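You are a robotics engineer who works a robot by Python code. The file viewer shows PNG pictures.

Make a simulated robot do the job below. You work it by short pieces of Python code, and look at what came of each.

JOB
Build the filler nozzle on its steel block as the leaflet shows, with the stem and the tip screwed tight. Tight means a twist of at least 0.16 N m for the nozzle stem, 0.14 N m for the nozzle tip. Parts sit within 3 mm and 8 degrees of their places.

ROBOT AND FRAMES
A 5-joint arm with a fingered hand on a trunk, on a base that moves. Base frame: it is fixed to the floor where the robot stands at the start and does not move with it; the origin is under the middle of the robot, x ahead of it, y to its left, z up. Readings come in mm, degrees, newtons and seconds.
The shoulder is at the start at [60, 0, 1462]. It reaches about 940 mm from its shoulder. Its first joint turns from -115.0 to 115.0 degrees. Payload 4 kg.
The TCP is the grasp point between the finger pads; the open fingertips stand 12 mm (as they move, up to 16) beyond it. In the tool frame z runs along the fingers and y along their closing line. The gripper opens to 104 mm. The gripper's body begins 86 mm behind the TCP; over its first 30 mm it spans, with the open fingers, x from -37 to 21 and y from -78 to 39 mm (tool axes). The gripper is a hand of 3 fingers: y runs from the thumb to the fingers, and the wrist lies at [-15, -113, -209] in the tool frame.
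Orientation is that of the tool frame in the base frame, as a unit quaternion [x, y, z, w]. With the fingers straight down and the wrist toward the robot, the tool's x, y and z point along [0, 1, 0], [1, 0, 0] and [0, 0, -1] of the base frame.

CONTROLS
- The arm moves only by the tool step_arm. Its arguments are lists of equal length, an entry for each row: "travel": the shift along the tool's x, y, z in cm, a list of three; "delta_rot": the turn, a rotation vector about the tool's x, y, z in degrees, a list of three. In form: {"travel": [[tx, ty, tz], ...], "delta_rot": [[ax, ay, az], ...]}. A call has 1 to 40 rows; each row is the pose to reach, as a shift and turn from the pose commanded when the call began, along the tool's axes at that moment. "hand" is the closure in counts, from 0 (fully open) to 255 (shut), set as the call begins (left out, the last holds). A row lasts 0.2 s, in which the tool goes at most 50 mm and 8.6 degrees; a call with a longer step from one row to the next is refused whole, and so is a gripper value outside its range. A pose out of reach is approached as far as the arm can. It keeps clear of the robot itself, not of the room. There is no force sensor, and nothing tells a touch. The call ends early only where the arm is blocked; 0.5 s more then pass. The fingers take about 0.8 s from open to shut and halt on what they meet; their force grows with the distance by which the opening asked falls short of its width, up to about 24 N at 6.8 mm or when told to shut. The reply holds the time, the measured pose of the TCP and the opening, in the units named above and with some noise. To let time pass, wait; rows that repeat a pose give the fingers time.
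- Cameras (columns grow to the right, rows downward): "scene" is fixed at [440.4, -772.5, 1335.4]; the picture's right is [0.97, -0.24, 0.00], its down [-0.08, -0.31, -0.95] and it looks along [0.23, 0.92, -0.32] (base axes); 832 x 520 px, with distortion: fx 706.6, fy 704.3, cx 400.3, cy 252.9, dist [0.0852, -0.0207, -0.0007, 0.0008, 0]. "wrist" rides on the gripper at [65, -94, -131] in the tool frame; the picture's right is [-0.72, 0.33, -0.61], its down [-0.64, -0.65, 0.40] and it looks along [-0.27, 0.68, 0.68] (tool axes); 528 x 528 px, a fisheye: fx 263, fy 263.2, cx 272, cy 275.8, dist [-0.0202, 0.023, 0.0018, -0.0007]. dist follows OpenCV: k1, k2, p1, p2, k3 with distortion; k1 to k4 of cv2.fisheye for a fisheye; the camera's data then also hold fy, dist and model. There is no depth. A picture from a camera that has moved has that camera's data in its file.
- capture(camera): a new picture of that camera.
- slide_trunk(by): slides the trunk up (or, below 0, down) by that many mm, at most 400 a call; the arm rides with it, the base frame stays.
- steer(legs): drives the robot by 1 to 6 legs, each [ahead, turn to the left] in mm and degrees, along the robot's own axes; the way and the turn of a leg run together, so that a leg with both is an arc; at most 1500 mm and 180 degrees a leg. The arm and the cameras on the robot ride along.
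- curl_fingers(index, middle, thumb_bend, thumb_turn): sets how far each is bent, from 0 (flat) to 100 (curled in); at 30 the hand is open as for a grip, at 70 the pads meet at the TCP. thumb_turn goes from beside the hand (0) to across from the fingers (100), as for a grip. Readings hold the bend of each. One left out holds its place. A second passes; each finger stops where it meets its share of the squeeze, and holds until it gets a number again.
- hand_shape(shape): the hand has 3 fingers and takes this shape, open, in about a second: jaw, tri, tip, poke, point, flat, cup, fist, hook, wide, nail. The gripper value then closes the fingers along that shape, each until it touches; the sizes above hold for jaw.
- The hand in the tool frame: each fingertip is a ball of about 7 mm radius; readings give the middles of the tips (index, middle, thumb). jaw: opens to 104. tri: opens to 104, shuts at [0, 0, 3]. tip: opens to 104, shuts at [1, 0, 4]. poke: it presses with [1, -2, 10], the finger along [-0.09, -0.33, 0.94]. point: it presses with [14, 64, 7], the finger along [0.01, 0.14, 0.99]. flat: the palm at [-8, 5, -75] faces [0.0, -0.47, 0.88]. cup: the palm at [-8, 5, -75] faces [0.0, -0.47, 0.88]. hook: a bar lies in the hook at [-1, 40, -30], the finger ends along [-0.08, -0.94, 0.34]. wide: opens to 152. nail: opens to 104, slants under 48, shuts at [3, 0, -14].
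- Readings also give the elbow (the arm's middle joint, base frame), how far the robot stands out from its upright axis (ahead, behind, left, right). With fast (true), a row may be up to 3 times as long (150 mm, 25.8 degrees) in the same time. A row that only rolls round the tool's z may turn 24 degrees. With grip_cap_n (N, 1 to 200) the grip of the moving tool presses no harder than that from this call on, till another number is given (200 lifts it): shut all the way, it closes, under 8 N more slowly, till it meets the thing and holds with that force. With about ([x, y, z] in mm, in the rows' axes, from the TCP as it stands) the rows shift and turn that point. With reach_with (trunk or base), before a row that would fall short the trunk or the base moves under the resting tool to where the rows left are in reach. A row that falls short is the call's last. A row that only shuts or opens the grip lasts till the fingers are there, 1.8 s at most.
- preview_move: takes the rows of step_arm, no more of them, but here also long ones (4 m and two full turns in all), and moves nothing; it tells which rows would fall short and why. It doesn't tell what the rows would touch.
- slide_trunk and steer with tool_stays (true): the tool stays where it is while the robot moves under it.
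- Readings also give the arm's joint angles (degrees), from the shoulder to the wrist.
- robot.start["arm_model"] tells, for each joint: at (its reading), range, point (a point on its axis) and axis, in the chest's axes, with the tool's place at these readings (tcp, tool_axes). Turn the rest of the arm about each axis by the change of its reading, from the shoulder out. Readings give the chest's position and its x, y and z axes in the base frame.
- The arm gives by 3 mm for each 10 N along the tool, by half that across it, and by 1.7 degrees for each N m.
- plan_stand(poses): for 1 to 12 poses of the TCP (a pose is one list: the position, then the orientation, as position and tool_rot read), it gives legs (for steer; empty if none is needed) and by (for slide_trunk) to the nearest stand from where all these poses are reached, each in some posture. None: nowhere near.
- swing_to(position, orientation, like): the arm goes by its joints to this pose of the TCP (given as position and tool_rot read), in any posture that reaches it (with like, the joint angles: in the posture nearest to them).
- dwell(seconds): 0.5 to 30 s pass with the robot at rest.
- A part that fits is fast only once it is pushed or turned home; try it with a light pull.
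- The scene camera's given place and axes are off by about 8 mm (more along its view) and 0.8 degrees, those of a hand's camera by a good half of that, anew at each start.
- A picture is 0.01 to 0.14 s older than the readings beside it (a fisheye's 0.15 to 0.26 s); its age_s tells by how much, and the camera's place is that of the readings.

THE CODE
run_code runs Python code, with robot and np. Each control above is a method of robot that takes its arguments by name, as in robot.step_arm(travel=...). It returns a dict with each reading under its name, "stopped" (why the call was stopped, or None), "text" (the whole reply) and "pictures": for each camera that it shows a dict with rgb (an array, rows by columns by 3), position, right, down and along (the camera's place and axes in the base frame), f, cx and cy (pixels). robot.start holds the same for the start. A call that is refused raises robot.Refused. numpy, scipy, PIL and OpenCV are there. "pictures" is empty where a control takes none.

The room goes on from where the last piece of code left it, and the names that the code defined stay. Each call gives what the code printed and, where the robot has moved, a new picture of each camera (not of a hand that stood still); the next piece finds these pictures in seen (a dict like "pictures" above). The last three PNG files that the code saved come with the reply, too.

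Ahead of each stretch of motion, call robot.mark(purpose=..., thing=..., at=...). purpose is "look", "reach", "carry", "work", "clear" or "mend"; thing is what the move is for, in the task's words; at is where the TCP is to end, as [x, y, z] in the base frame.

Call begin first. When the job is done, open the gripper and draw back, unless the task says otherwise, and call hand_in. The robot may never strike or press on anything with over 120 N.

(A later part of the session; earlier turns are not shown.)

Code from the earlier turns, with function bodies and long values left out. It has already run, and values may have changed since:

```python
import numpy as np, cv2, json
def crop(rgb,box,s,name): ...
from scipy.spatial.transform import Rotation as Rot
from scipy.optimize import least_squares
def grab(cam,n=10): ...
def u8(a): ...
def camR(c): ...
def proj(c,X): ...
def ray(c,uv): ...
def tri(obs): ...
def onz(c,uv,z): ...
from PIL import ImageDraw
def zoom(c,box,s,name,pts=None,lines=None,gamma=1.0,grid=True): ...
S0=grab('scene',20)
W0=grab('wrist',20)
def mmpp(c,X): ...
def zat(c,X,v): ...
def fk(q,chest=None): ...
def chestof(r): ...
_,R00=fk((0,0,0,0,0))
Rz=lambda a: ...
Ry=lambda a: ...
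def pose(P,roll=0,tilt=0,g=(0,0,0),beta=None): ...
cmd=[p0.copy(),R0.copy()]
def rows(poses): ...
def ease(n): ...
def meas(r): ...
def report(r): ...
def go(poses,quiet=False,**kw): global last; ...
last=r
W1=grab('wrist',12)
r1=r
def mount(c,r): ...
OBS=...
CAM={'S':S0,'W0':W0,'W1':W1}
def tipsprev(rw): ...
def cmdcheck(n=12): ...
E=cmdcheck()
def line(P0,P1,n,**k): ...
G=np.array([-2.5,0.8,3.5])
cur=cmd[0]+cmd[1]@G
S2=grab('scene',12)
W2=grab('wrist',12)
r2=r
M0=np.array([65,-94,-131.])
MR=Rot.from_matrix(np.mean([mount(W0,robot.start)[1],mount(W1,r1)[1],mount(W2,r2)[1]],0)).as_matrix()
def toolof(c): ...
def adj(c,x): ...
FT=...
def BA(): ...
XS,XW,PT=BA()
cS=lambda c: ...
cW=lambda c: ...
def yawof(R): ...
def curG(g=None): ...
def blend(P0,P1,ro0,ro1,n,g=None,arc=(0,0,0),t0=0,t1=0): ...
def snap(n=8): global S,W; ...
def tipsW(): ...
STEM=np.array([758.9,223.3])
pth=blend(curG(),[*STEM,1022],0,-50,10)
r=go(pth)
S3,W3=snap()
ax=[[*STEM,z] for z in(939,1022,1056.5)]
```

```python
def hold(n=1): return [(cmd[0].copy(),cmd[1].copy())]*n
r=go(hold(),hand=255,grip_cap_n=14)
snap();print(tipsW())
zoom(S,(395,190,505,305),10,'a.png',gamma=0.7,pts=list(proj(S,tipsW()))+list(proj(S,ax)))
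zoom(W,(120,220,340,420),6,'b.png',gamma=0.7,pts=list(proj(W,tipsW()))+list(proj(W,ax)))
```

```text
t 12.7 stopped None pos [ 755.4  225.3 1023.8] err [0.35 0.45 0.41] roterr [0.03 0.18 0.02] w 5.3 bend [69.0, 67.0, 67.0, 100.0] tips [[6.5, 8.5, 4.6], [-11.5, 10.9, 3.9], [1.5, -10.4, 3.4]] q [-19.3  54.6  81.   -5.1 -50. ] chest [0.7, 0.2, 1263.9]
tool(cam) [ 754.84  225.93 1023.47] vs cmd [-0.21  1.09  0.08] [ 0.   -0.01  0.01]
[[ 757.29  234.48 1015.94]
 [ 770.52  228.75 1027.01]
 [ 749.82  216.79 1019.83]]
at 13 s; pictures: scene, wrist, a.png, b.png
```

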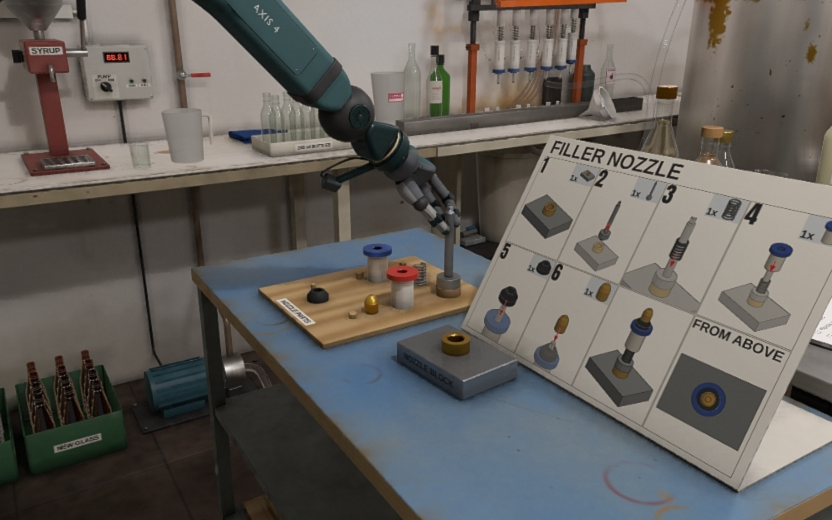

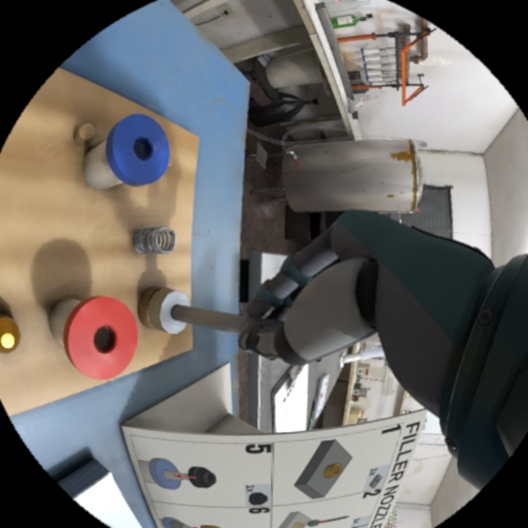

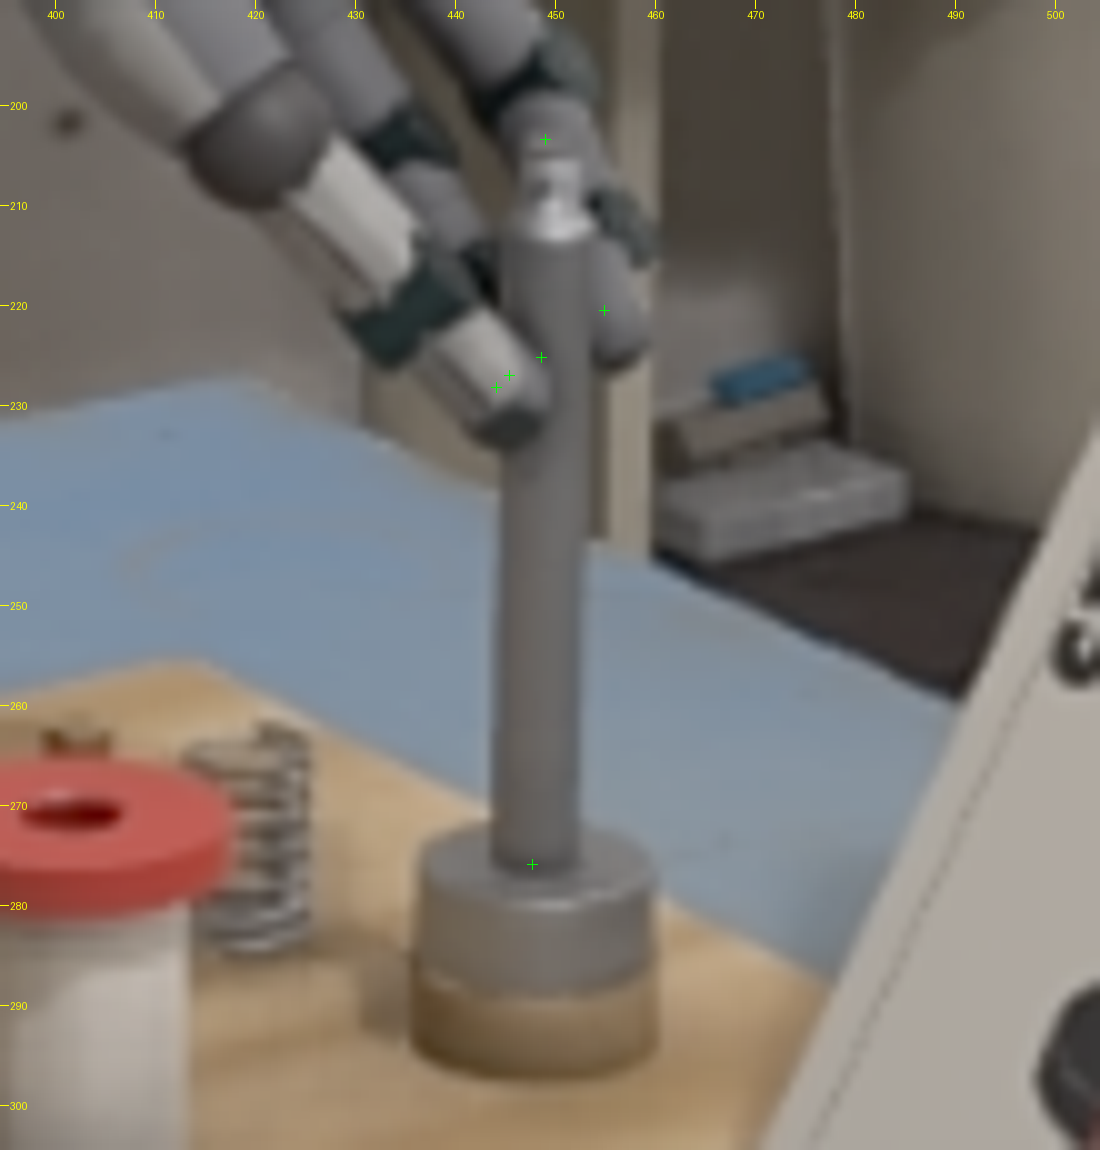

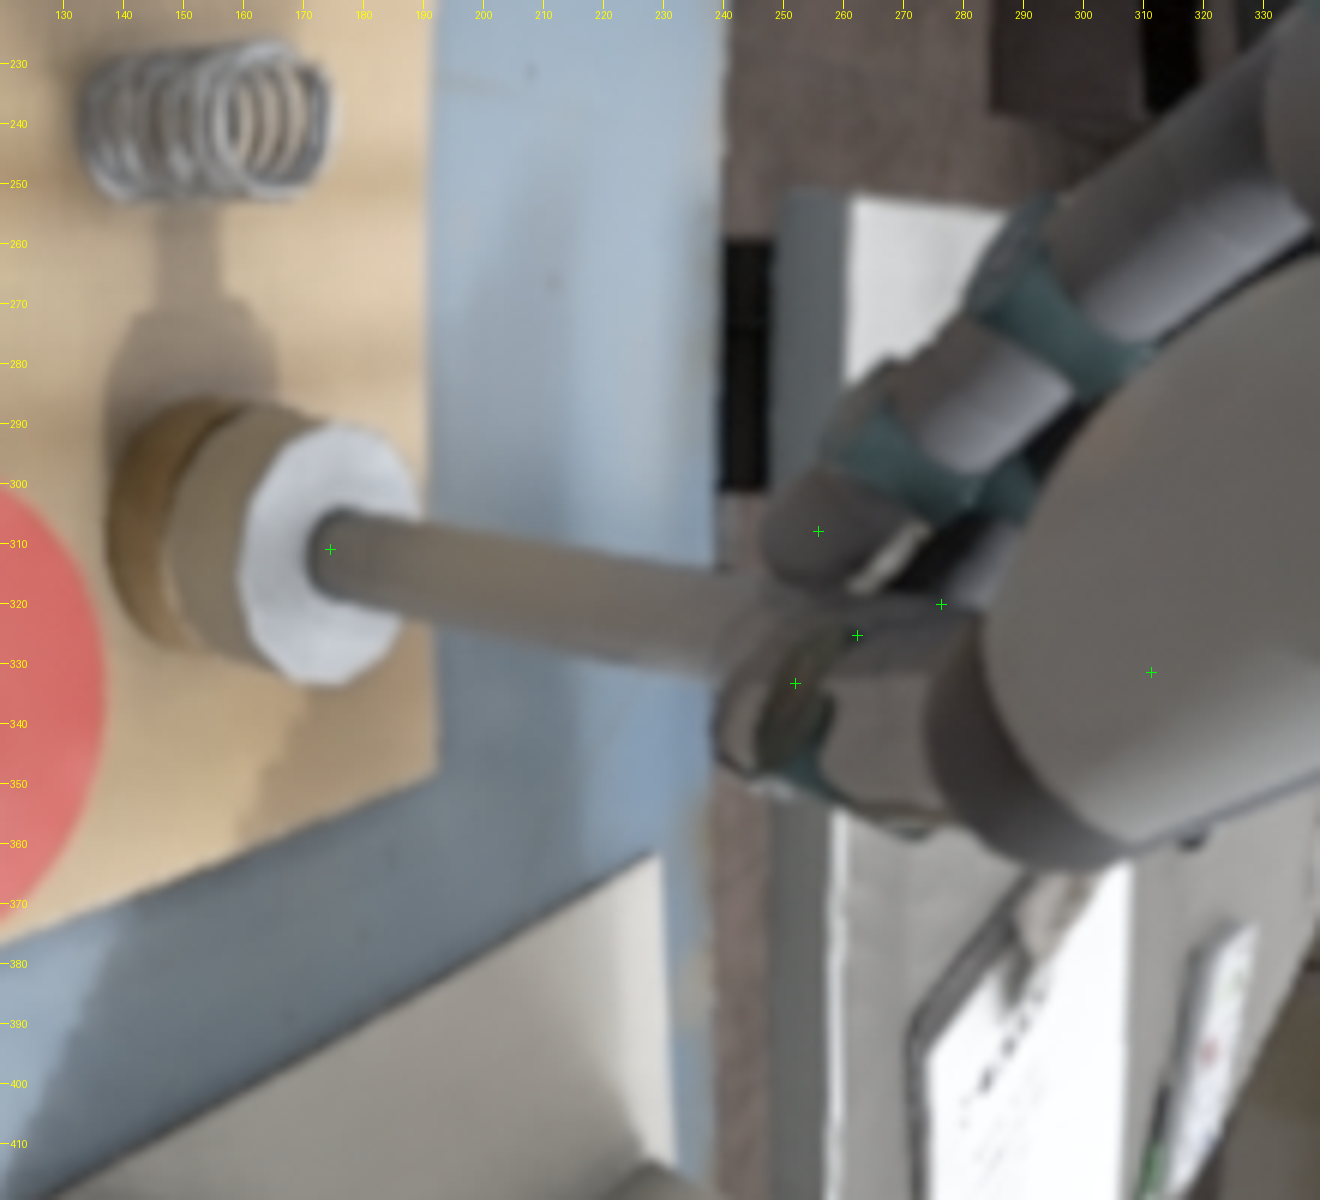

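```python
print('leaflet TL',tri([(S3,(551,135)),(W3,(427,410))]),'BL',tri([(S3,(460.5,328.5)),(W3,(122,425))]))
Sg,Wg=S,W
pth=blend(curG(),curG()+[0,0,45],-50,-50,5)
robot.mark(purpose='carry',thing='nozzle stem',at=(pth[-1][0]).tolist())
r=go(pth)
S4,W4=snap();print(tipsW())
ax=[[*STEM,z+45] for z in(909,924,939,1022,1056.5)]
zoom(S,(405,160,495,305),9,'a.png',gamma=0.7,pts=list(proj(S,ax)))
zoom(W,(110,260,280,380),8,'b.png',gamma=0.7,pts=list(proj(W,ax)))
```

```text
leaflet TL (array([ 884.12,  153.95, 1165.23]), [array([-0.1, -0.3]), array([-0.4,  0.1])]) BL (array([742.91, 106.47, 903.9 ]), [array([ 0.4, -0.3]), array([-0.7, -0.1])])
t 14.1 stopped None pos [ 754.2  224.9 1068.3] err [-0.85  0.05 -0.09] roterr [0.03 0.18 0.02] w 3.4 bend [71.0, 67.0, 68.0, 100.0] tips [[5.9, 5.1, 4.4], [-10.4, 10.3, 5.2], [0.5, -10.3, 3.5]] q [-19.3  49.6  82.   -1.1 -50. ] chest [0.6, 0.1, 1263.9]
tool(cam) [ 754.08  226.03 1069.02] vs cmd [-0.97  1.18  0.63] [0.07 0.12 0.05]
[[ 754.97  231.53 1062.01]
 [ 769.32  228.42 1070.83]
 [ 749.84  216.5  1065.88]]
at 14 s; pictures: scene, wrist, a.png, b.png
```

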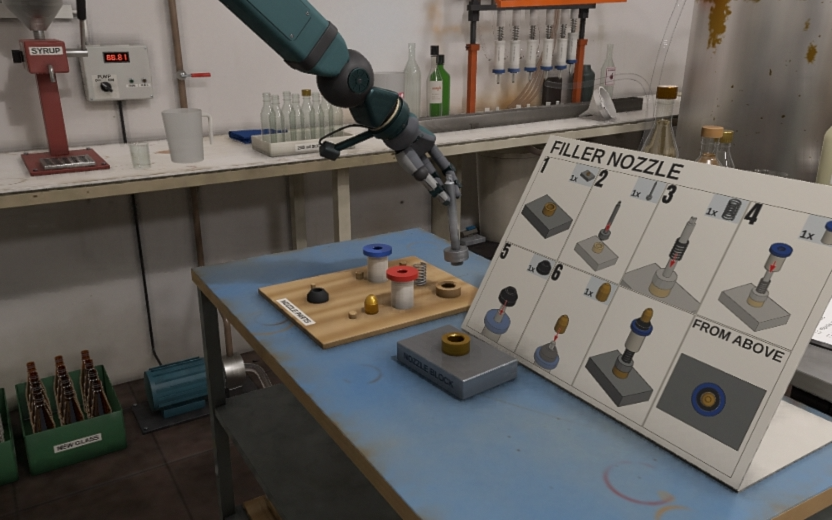

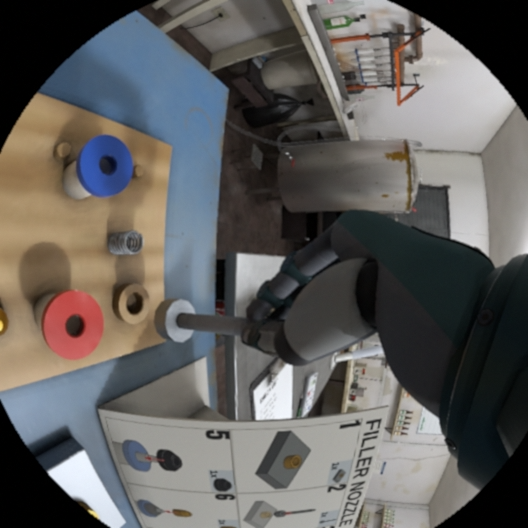

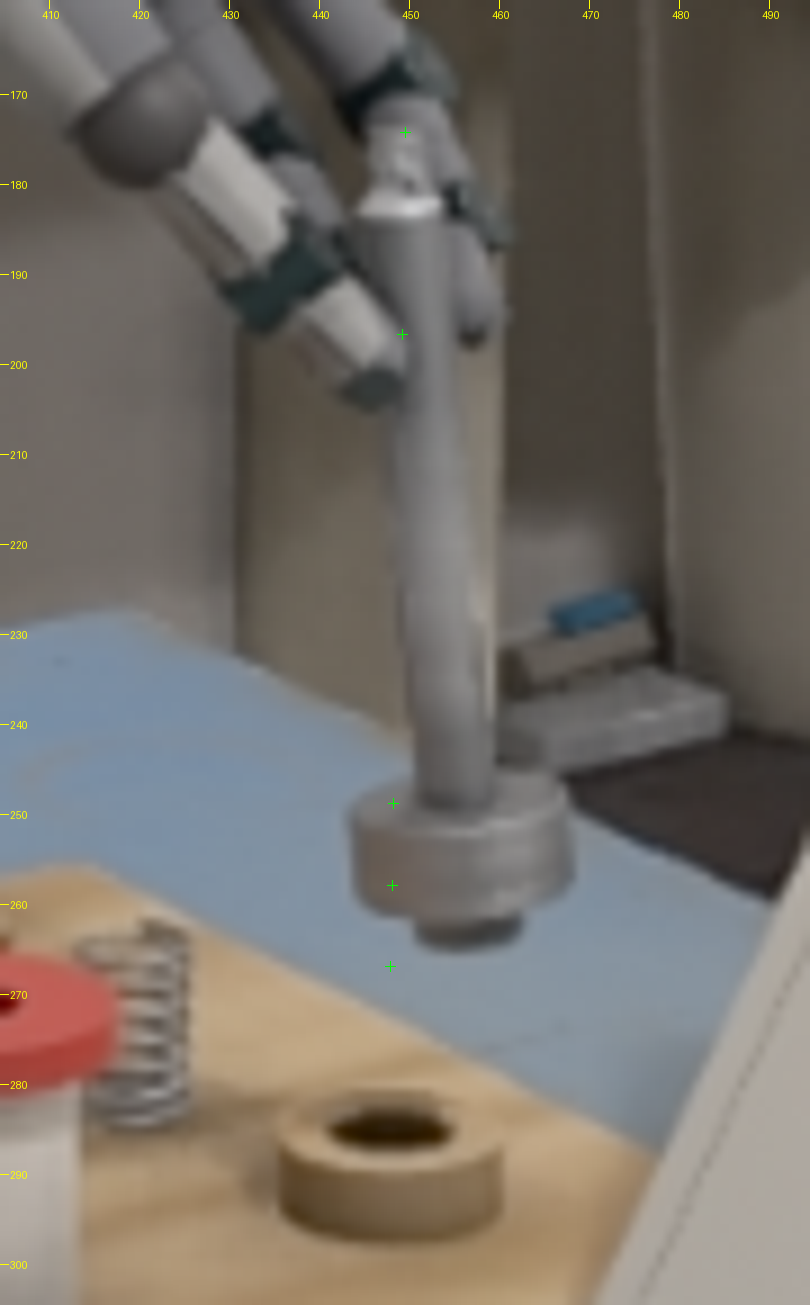

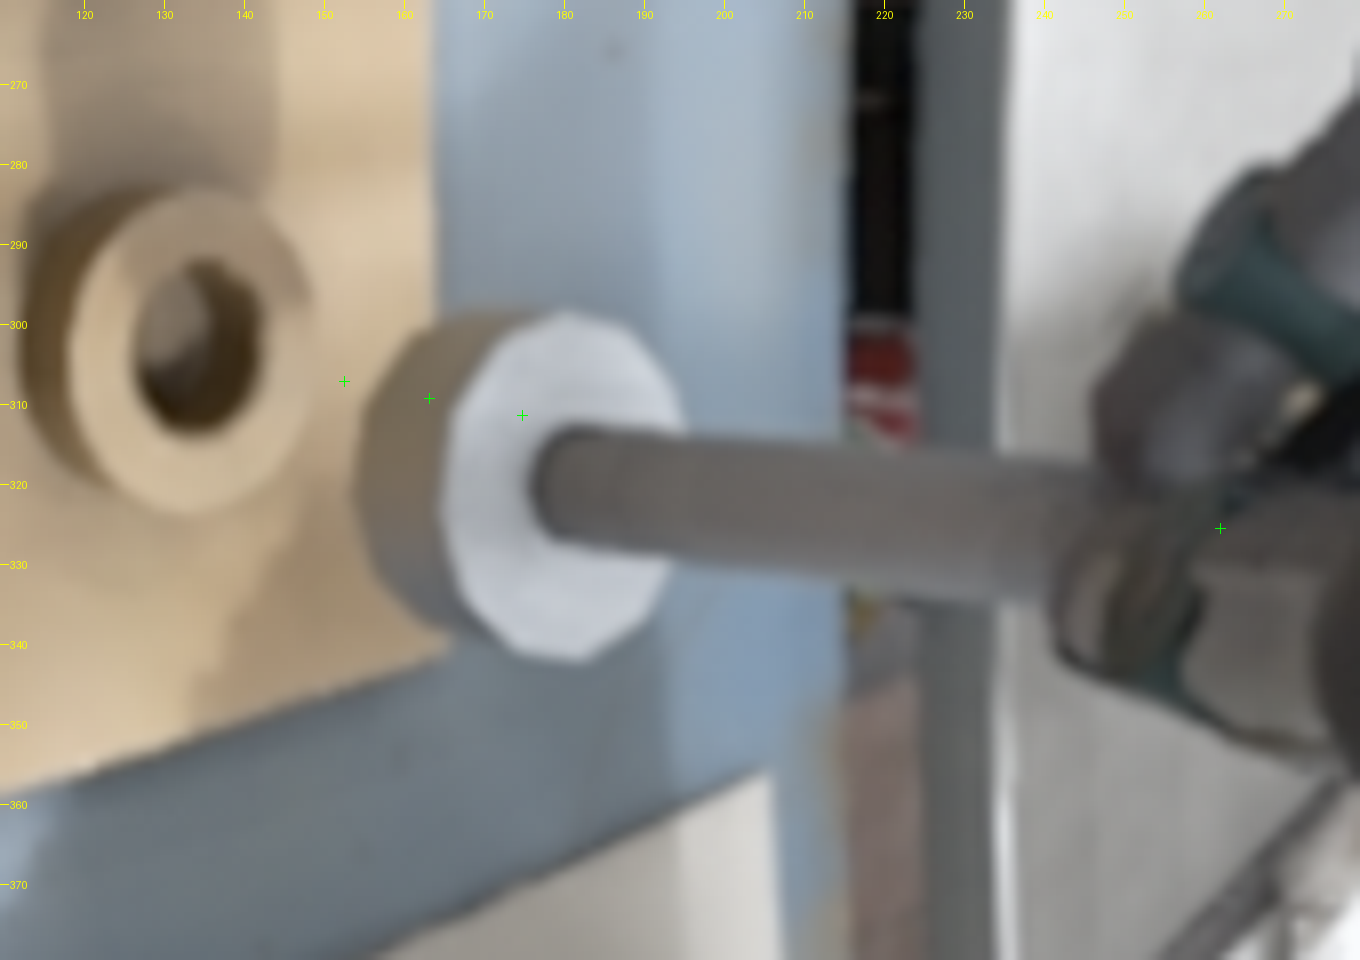

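```python
from scipy.ndimage import map_coordinates, gaussian_filter1d
def samp(img,P): return np.stack([map_coordinates(img[...,k],[P[...,1],P[...,0]],order=3,mode='nearest',prefilter=False) for k in range(3)],-1)
def frame(x):
    u=np.array([np.tan(np.radians(x[3])),np.tan(np.radians(x[4])),1.]);u/=np.linalg.norm(u);return np.array(x[:3]),u
def featpts(c,x,f):
    """f: ('side',r,h0,h1,n,sides) or ('rim',r,h,a0,a1,n); angle 0 = toward the camera, + = ccw from above"""
    o,u=frame(x)
    def basis(h):
        d=c['position']-(o+u*h);d=d-u*(d@u);D=np.linalg.norm(d);e1=d/D;return e1,np.cross(u,e1),D
    P=[];T=[]
    if f[0]=='side':
        _,r,h0,h1,n,sd=f;e1,e2,D=basis(0);a=np.arccos(r/D)
        for s in sd:
            for h in np.linspace(h0,h1,n): P.append(o+u*h+r*(np.cos(a)*e1+s*np.sin(a)*e2));T.append(u*s)
    else:
        _,r,h,a0,a1,n=f;e1,e2,D=basis(h)
        for a in np.radians(np.linspace(a0,a1,n)): P.append(o+u*h+r*(np.cos(a)*e1+np.sin(a)*e2));T.append(-np.sin(a)*e1+np.cos(a)*e2)
    P=np.array(P);T=np.array(T);uv=proj(c,P);t=proj(c,P+.05*T)-uv;t/=np.linalg.norm(t,axis=1)[:,None]
    return uv,np.stack([-t[:,1],t[:,0]],1)
def findedge(c,uv,n,w):
    s=np.arange(-w-1,w+1.01,.1);t=np.stack([n[:,1],-n[:,0]],1)
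    pr=np.mean([samp(c['rgb'],uv[:,None]+s[None,:,None]*n[:,None]+k*t[:,None]) for k in(-.6,0,.6)],0)
    g=np.linalg.norm(np.gradient(pr,axis=1),axis=2)*10;g=g[:,10:-10];s=s[10:-10]
    i=np.argmax(g*np.exp(-.5*(s/(1.5*w))**2),1);i2=[]
    for k,j in enumerate(i):
        while 0<j<len(s)-1 and max(g[k,j-1],g[k,j+1])>g[k,j]: j+=1 if g[k,j+1]>g[k,j-1] else -1
        i2.append(j)
    i=np.array(i2);m=g[np.arange(len(i)),i];ok=(i>0)&(i<len(s)-1)
    return uv+s[i][:,None]*n,np.minimum(m/12,1)*ok
def fit(x0,feats,sig=(20,20,20,20,20),ws=(3,2,1.5),freeR=True,verb=True):
    x0=np.array(x0,float);x=np.r_[x0,np.zeros(len(feats))];sig=np.array(sig,float)
    def F(x,k):
        c,f=feats[k];f=list(f);f[1]+=x[5+k];return featpts(c,x,f)
    for w in ws:
        E=[findedge(feats[k][0],*F(x,k),w) for k in range(len(feats))]
        def res(x):
            o=[(x[:5]-x0)/sig]
            for k in range(len(feats)):
                f=feats[k][1];both=(f[0]=='side' and len(f[5])==2) or (f[0]=='rim' and f[4]-f[3]>200)
                uv,n=F(x,k);o.append(((E[k][0]-uv)*n).sum(1)*E[k][1]/.3);o.append([x[5+k]/(.7 if both and freeR else .03)])
            return np.concatenate(o)
        s=least_squares(res,x,loss='soft_l1');x=s.x
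    if verb: print('fit',x[:5],'dr',x[5:],'sd',np.sqrt(np.diag(np.linalg.inv(s.jac.T@s.jac)))[:5],'rms',np.sqrt(np.mean(s.fun**2))*.3)
    fit.E=E;fit.feats=feats;fit.x=x
    return x[:5]
def showfit(c,box,s,name,gamma=.7,extra=None):
    im=zoom(c,box,s,None,gamma=gamma,pts=extra);D=ImageDraw.Draw(im);T=lambda p:((p[0]-box[0]+.5)*s,(p[1]-box[1]+.5)*s)
    for k,(cc,f) in enumerate(fit.feats):
        if cc is c:
            for p in featpts(c,fit.x,f)[0]: x,y=T(p);D.ellipse([x-1.5,y-1.5,x+1.5,y+1.5],fill=(0,255,0))
            for p,w in zip(*fit.E[k]):
                if w>0: x,y=T(p);D.ellipse([x-1,y-1,x+1,y+1],fill=(255,0,0))
    im.save(name)
# stem: origin = collar top centre
def stemfeats(S,W,hs=(8,55),hw=(12,55)): return [(S,('side',7,*hs,16,(1,-1))),(S,('side',18.8,-12,-3,4,(1,-1))),(S,('rim',18.8,-15,-80,80,14)),(W,('side',7,*hw,16,(1,-1))),(W,('rim',18.8,0,-140,140,30))]
print('before grasp');xs3=fit([758.9,223.3,939,0,0],stemfeats(S3,W3))
print('gripped');xsg=fit([758.9,223.3,939,0,0],stemfeats(Sg,Wg))
a,_=tri([(S,(455,248)),(W,(179.8,320.3))]);print(a)
xs=fit([*a,-7,2],stemfeats(S,W))
showfit(S,(405,160,495,305),9,'a.png');showfit(W,(110,260,280,380),8,'b.png')
o,u=frame(xs);p,R=W['tool']
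print('axis in tool',R.T@u,R.T@(o+u*83-p),'vertical in tool',R[2])
for t in tipsW(): d=t-o;print(d@u,np.linalg.norm(d-u*(d@u)))
```

```text
before grasp
fit [759.32 222.92 939.42  -0.59   0.47] dr [-0.1   0.14  0.01 -0.21 -0.36] sd [0.13 0.08 0.15 0.25 0.14] rms 0.26363811422298533
gripped
fit [759.31 222.67 939.75  -0.59  -0.5 ] dr [-0.12  0.06  0.01 -0.26 -0.49] sd [0.14 0.08 0.16 0.28 0.14] rms 0.32309478233760236
[766.96 216.82 985.76]
fit [768.37 216.94 984.46  -1.5    3.87] dr [ 0.22  0.04 -0.01 -0.03  0.32] sd [0.17 0.08 0.16 0.33 0.19] rms 0.4184834270311819
axis in tool [-0.53  0.04 -0.85] [-8.79  3.66  8.45] vertical in tool [-0.58 -0.   -0.81]
78.67867629581812 14.68471695814029
86.88872742376422 6.494798543829638
81.66240744178695 17.431994890894295
at 14 s; pictures: a.png, b.png
```

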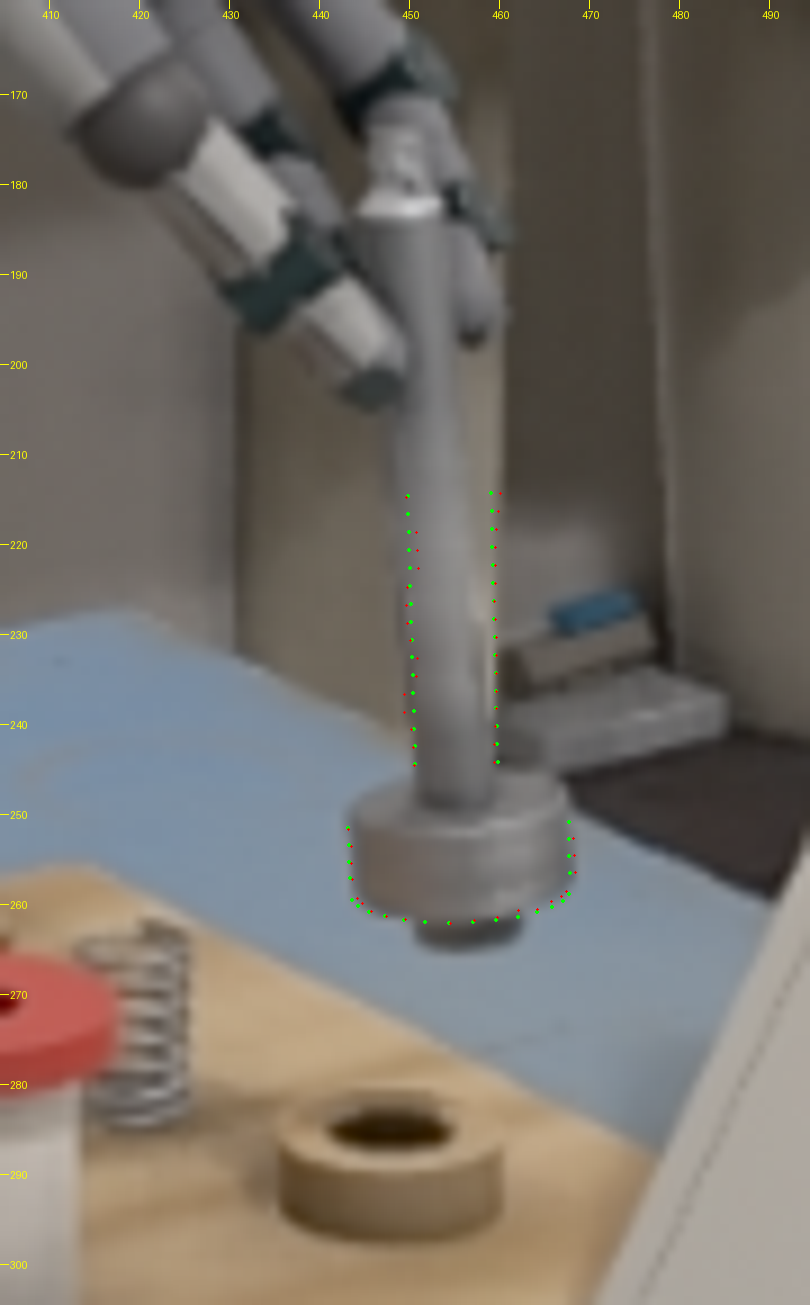

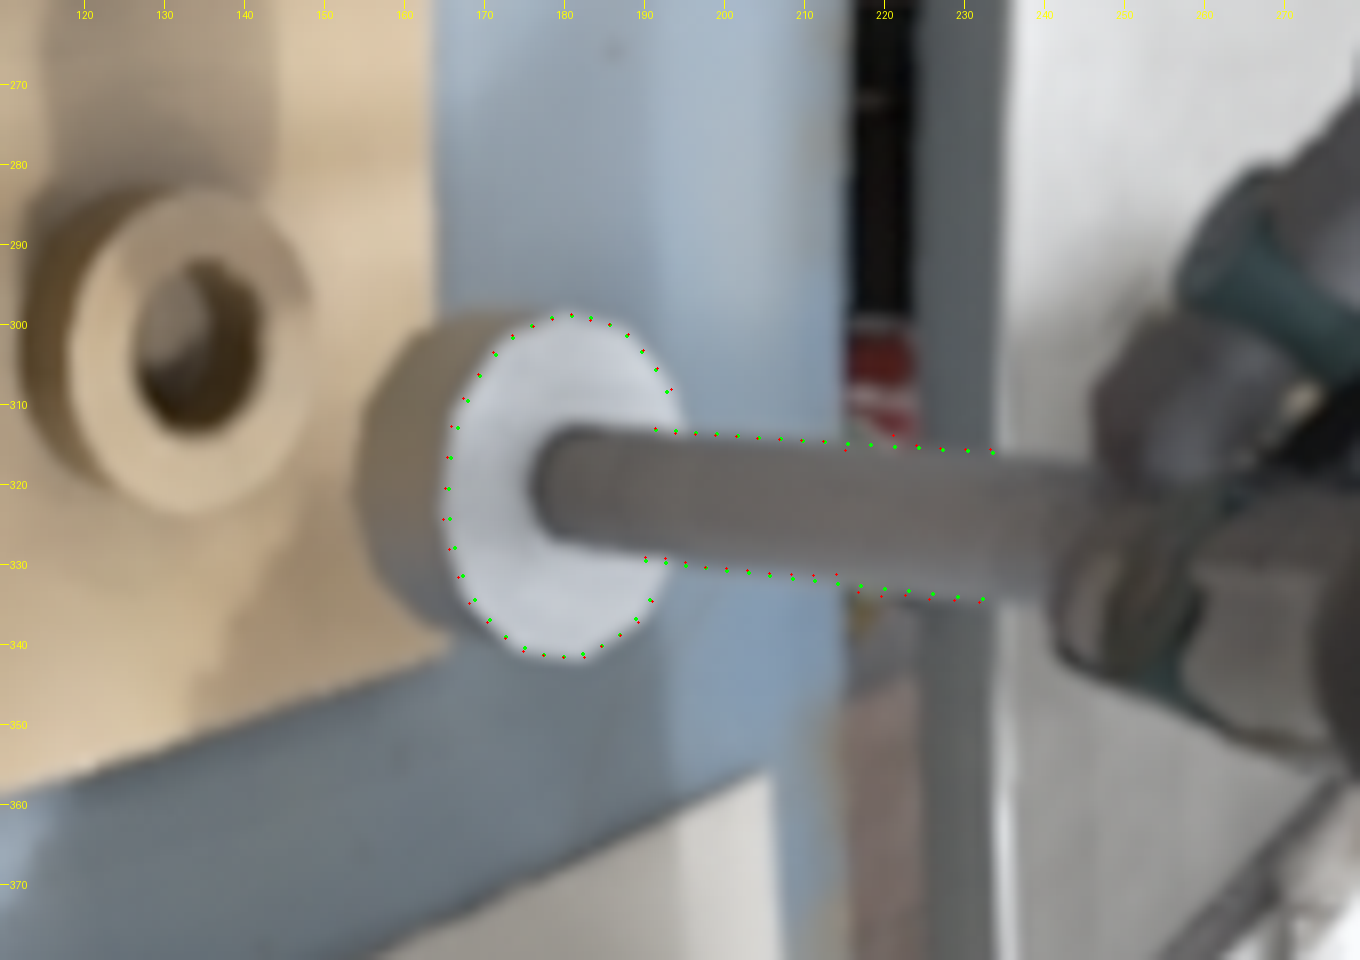

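```python
def fitpts(x0,pts,sig=(20,20,20,20,20)):
    """pts: (cam,h,uv,sd[,normal]) points on the axis"""
    x0=np.array(x0,float)
    def res(x):
        o,u=frame(x);out=[(x-x0)/np.array(sig)]
        for c,h,uv,sd in pts:
            if h is None:
                d=ray(c,uv);n=np.cross(u,d);n/=np.linalg.norm(n);out.append([((o-c['position'])@n)/mmpp(c,o+u*40)/sd])
            else: out.append((proj(c,o+u*h)[0]-uv)/sd)
        return np.concatenate(out)
    s=least_squares(res,x0);print('pts',s.x,s.fun[5:]);return s.x
x0=fitpts([767,217,985,-5,3],[(S,0,(455,248),.4),(S,None,(448.8,182.3),.3),(S,None,(456.3,263),.3),(W,0,(179.8,320.3),.3),(W,None,(233,325.3),.3)])
xs=fit(x0,[(S,('side',7,95,103,6,(1,-1))),(S,('side',7,8,25,6,(-1,))),(S,('side',18.8,-12,-3,4,(1,-1))),(S,('rim',18.8,-15,-80,80,14)),(W,('side',7,12,55,16,(1,-1))),(W,('rim',18.8,0,-140,140,30))],ws=(1.5,1.2))
o,u=frame(xs);p,R=W['tool']
print('axis in tool',R.T@u,R.T@(o+u*83-p),'vertical in tool',R[2])
for t in tipsW(): d=t-o;print(d@u,np.linalg.norm(d-u*(d@u)),R.T@(d-u*(d@u)))
thr=featpts(S,xs,('rim',9.3,-24,-90,90,9))[0]
showfit(S,(425,165,485,275),12,'a.png',extra=thr)
```

```text
pts [767.26 216.81 984.63  -5.15   3.66] [-0.77  3.09  0.26  1.23  1.84  0.25 -0.  ]
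fit [768.2  216.91 984.88  -5.7    3.69] dr [ 0.14 -0.01  0.16 -0.01 -0.16 -0.1 ] sd [0.14 0.08 0.14 0.15 0.18] rms 0.29063074994430177
axis in tool [-0.48 -0.   -0.88] [-4.7   0.02  5.47] vertical in tool [-0.58 -0.   -0.81]
78.83809190531777 11.04996933914302 [ 8.6   5.08 -4.72]
85.97224798243795 11.37868654012369 [-4.27 10.29  2.34]
82.22873438073815 11.694271508139492 [  4.83 -10.32  -2.65]
at 14 s; pictures: a.png
```

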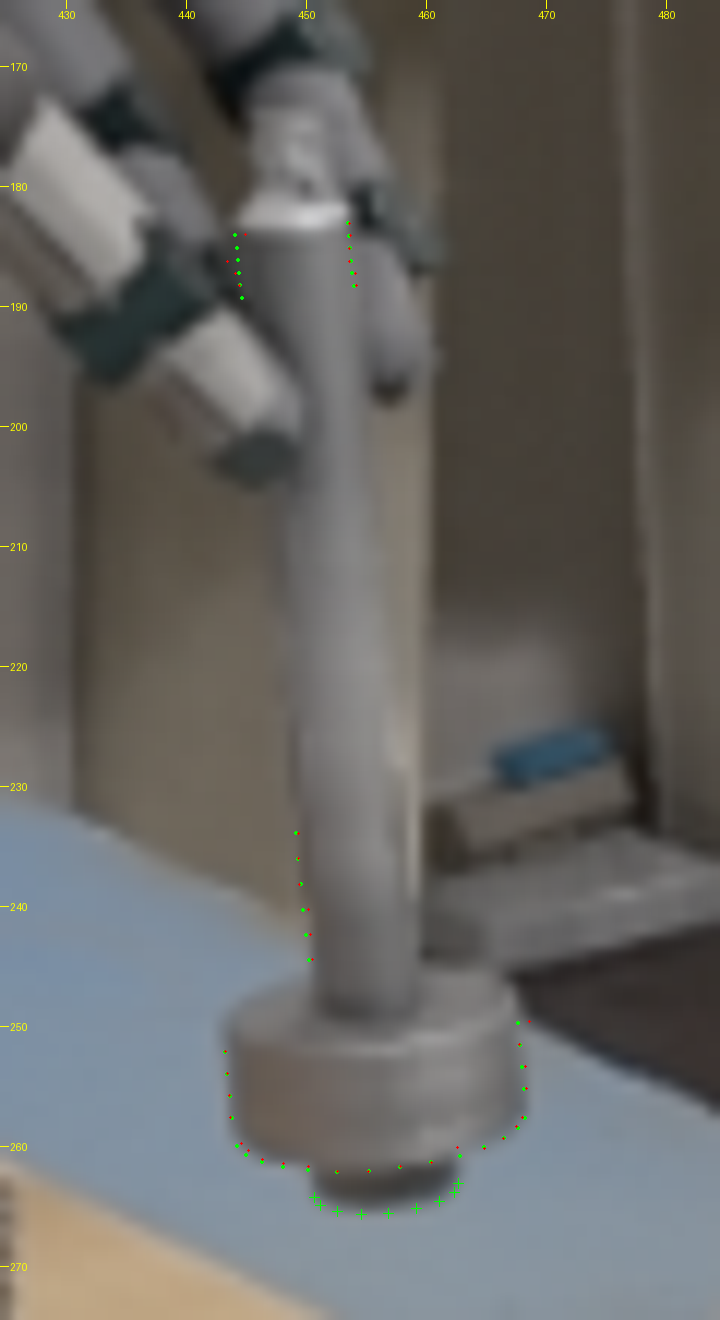

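```python
def rb(u):
    v=R00@(np.array(u)/np.linalg.norm(u));b=np.degrees(np.arccos(v[2]));ro=(180-np.degrees(np.arctan2(v[1],v[0]))+180)%360-180
    return ro,b
def cur_rb(): return rb(cmd[1][2])
def path_rb(P1,rb1,g,n,arc=(0,0,0),via=None):
    P0=cmd[0]+cmd[1]@np.array(g);P1=np.array(P1,float);a=np.array(cur_rb());b=np.array(rb1);out=[]
    if via is not None:
        from scipy.interpolate import PchipInterpolator
        K=np.array([P0,*via,P1],float);d=np.r_[0,np.cumsum(np.linalg.norm(np.diff(K,axis=0),axis=1)**.75)];sp=PchipInterpolator(d/d[-1],K)
    for s in ease(n):
        P=P0+(P1-P0)*s+np.array(arc)*np.sin(np.pi*s) if via is None else sp(s);k=a+(b-a)*s
        out.append(pose(P,roll=k[0],beta=k[1],g=g))
    return out
uT=R.T@u;gB=R.T@(o-23.5*u-p)
print(cur_rb(),rb(uT),gB)
BOSS=np.array([699.7,-0.4,943.9])
pth=path_rb(BOSS+[0,0,11],rb(uT),gB,12,arc=(-18,0,14))
print(robot.preview_move(**rows(pth))['text'])
robot.mark(purpose='carry',thing='nozzle stem',at=(pth[-1][0]-[0,0,14]).tolist())
r=go(pth)
S5,W5=snap()
p,R=W['tool'];x0=np.r_[p+R@(gB+23.5*uT),0,0]
ax=[x0[:3]+[0,0,h] for h in(-23.5,0,60,105,117)]+[BOSS]
zoom(S,(420,205,500,365),8,'a.png',gamma=0.7,pts=list(proj(S,ax)))
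zoom(W,(100,260,290,380),7,'b.png',gamma=0.7,pts=list(proj(W,ax)))
```

```text
(np.float64(-50.0), np.float64(130.45901572705102)) (np.float64(-42.34135077046028), np.float64(134.46330449467177)) [46.5   0.05 98.85]
every row is in reach
fingertips at the last pose, as now bent (base frame): [[698.0, 11.0, 1058.0], [711.0, 1.0, 1065.0], [688.0, -1.0, 1061.0]]
t 16.9 stopped None pos [ 695.     5.3 1063.7] err [-0.9   0.12 -0.23] roterr [-0.07  0.06  0.04] w 2.8 bend [71.0, 67.0, 68.0, 100.0] tips [[5.7, 2.2, 3.1], [-11.5, 9.9, 3.6], [0.5, -10.3, 3.5]] q [ -1.6  38.3 102.6  -6.5 -42.4] chest [0.8, -0.1, 1263.9]
tool(cam) [ 695.58    6.29 1063.52] vs cmd [-0.32  1.11 -0.42] [0.02 0.05 0.15]
at 17 s; pictures: scene, wrist, a.png, b.png
```

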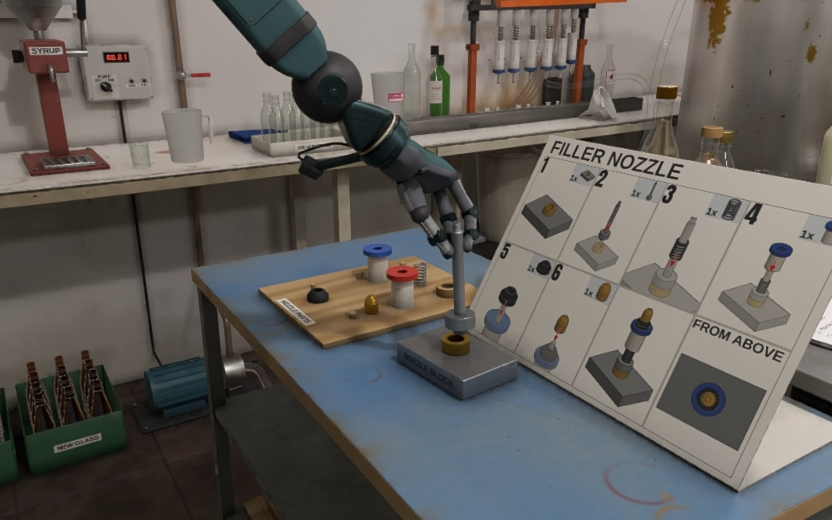

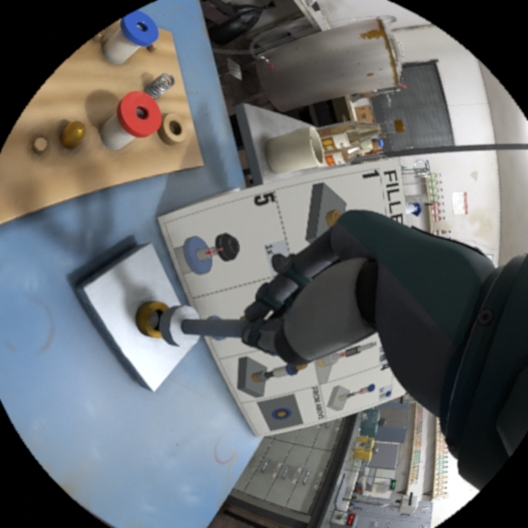

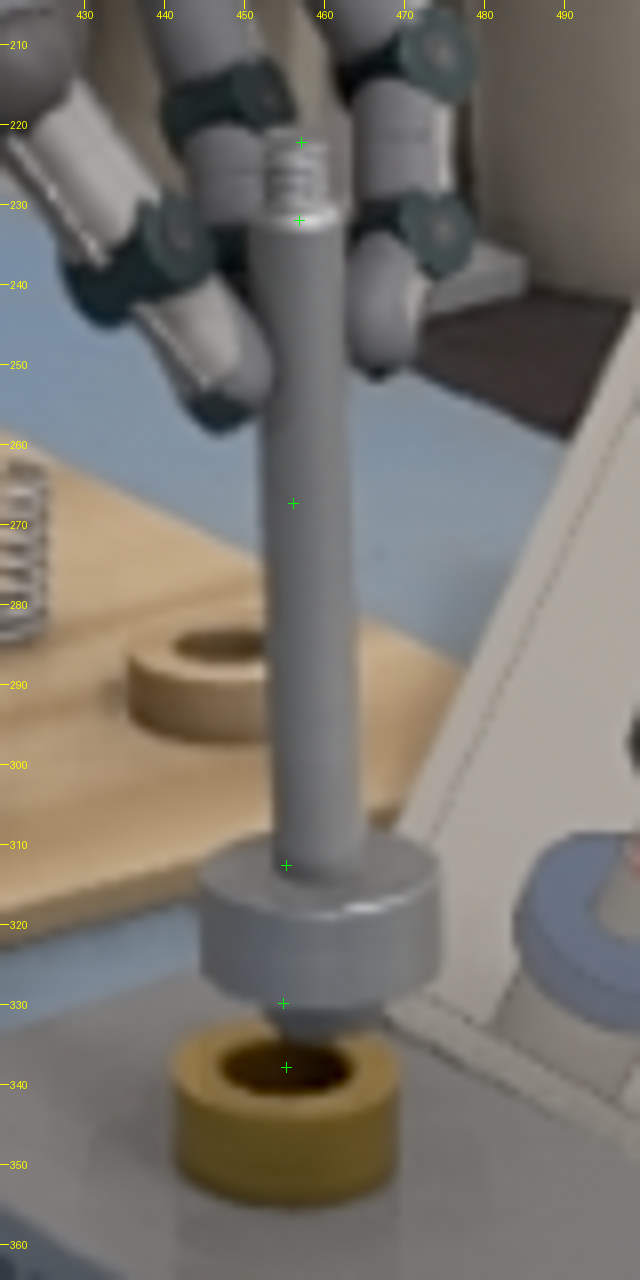

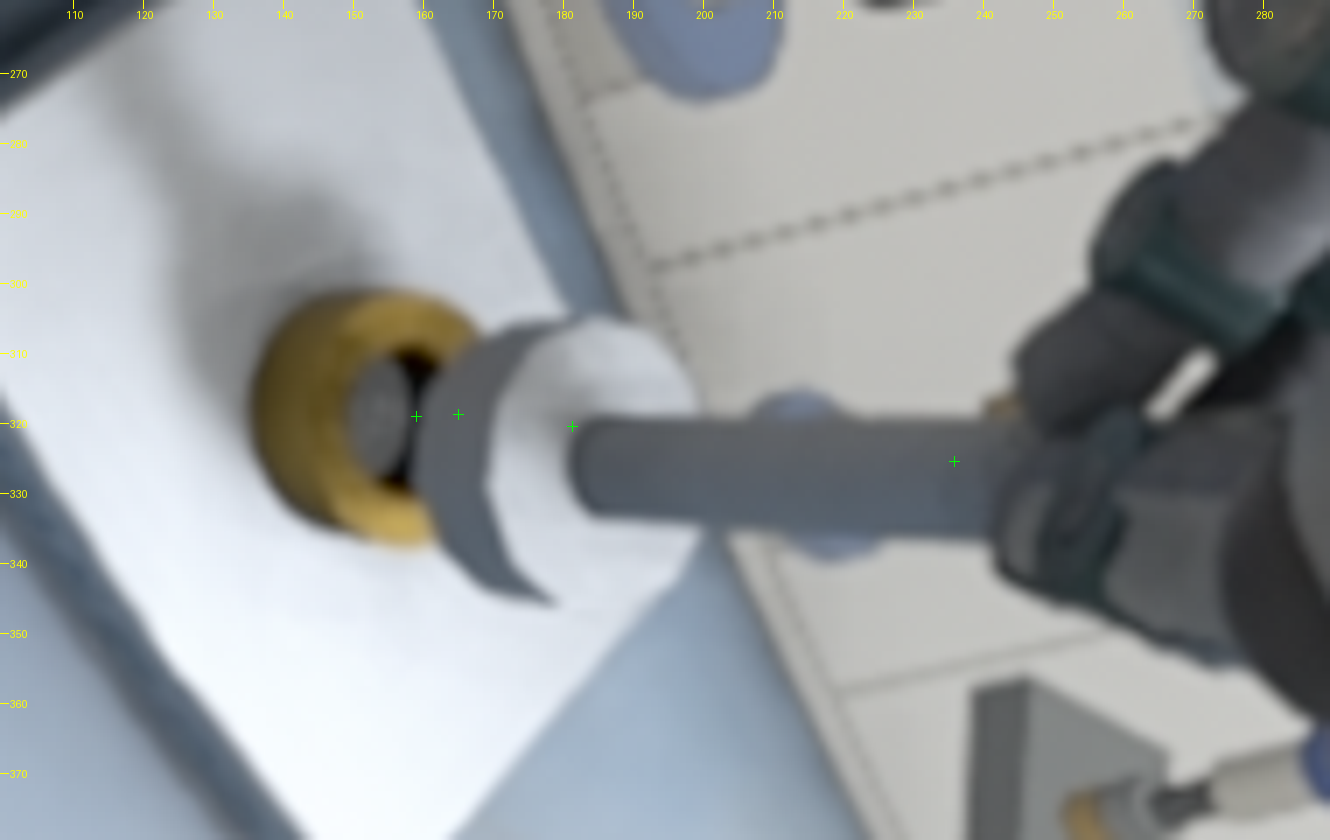

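```python
x0=fitpts([704,-5,978,-2,3],[(S,0,(459.3,313.6),.4),(S,None,(456.6,231.7),.3),(S,None,(460,332),.4),(W,0,(184.5,326),.5),(W,None,(236,327.7),.3)])
xs=fit(x0,[(S,('side',7,8,70,16,(1,-1))),(S,('side',18.8,-12,-3,4,(1,-1))),(S,('rim',18.8,-15,-80,-35,4)),(S,('rim',18.8,-15,35,80,4)),(W,('side',7,12,55,16,(1,-1))),(W,('rim',18.8,0,-60,70,16))],ws=(1.5,1.2))
o,u=frame(xs);p,R=W['tool']
print('axis in tool',R.T@u,R.T@(o+u*83-p),'vertical in tool',R[2],'bottom',o-23.5*u)
for t in tipsW(): d=t-o;print(d@u,np.linalg.norm(d-u*(d@u)),R.T@(d-u*(d@u)))
showfit(S,(420,205,500,365),8,'a.png',extra=featpts(S,xs,('rim',9.3,-23.5,-90,90,9))[0]);showfit(W,(100,260,290,380),7,'b.png')
bossfeats=lambda S:[(S,('side',18.3,-13,-3,5,(1,-1))),(S,('rim',18.3,0,-180,180,30)),(S,('rim',18.3,-16,-80,80,14))]
xb=fit([*BOSS,0,0],bossfeats(cS(S0))+[(W,('side',18.3,-13,-3,5,(1,-1))),(W,('rim',18.3,-16,-80,80,14)),(W,('rim',18.3,0,-110,-70,5)),(W,('rim',18.3,0,70,100,5))],sig=(5,5,5,.01,.01),ws=(1.5,1.2))
showfit(W,(120,290,190,350),12,'c.png')
```

```text
pts [702.48  -5.01 978.39  -1.92   3.47] [-0.33  1.02  0.11  0.62  1.36 -0.3  -0.  ]
fit [702.62  -5.43 979.51  -2.08   3.74] dr [-0.07 -0.15  0.    0.   -0.22 -0.01] sd [0.1  0.12 0.16 0.14 0.19] rms 0.2411308964353221
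axis in tool [-0.41  0.01 -0.91] [-5.97 -0.22  4.68] vertical in tool [-0.48 -0.   -0.88] bottom [703.47  -6.97 956.07]
79.62593963389963 11.539294336403797 [10.27  2.44 -4.65]
86.33089746450375 11.091249125925938 [-4.15 10.1   1.95]
81.33804375173538 11.922659541027363 [  5.78 -10.07  -2.69]
fit [699.62  -0.84 944.34  -0.     0.  ] dr [-0.55 -0.47 -0.01 -0.15 -0.01 -0.   -0.01] sd [0.09 0.08 0.1  0.01 0.01] rms 0.28094495969336425
at 17 s; pictures: a.png, b.png, c.png
```

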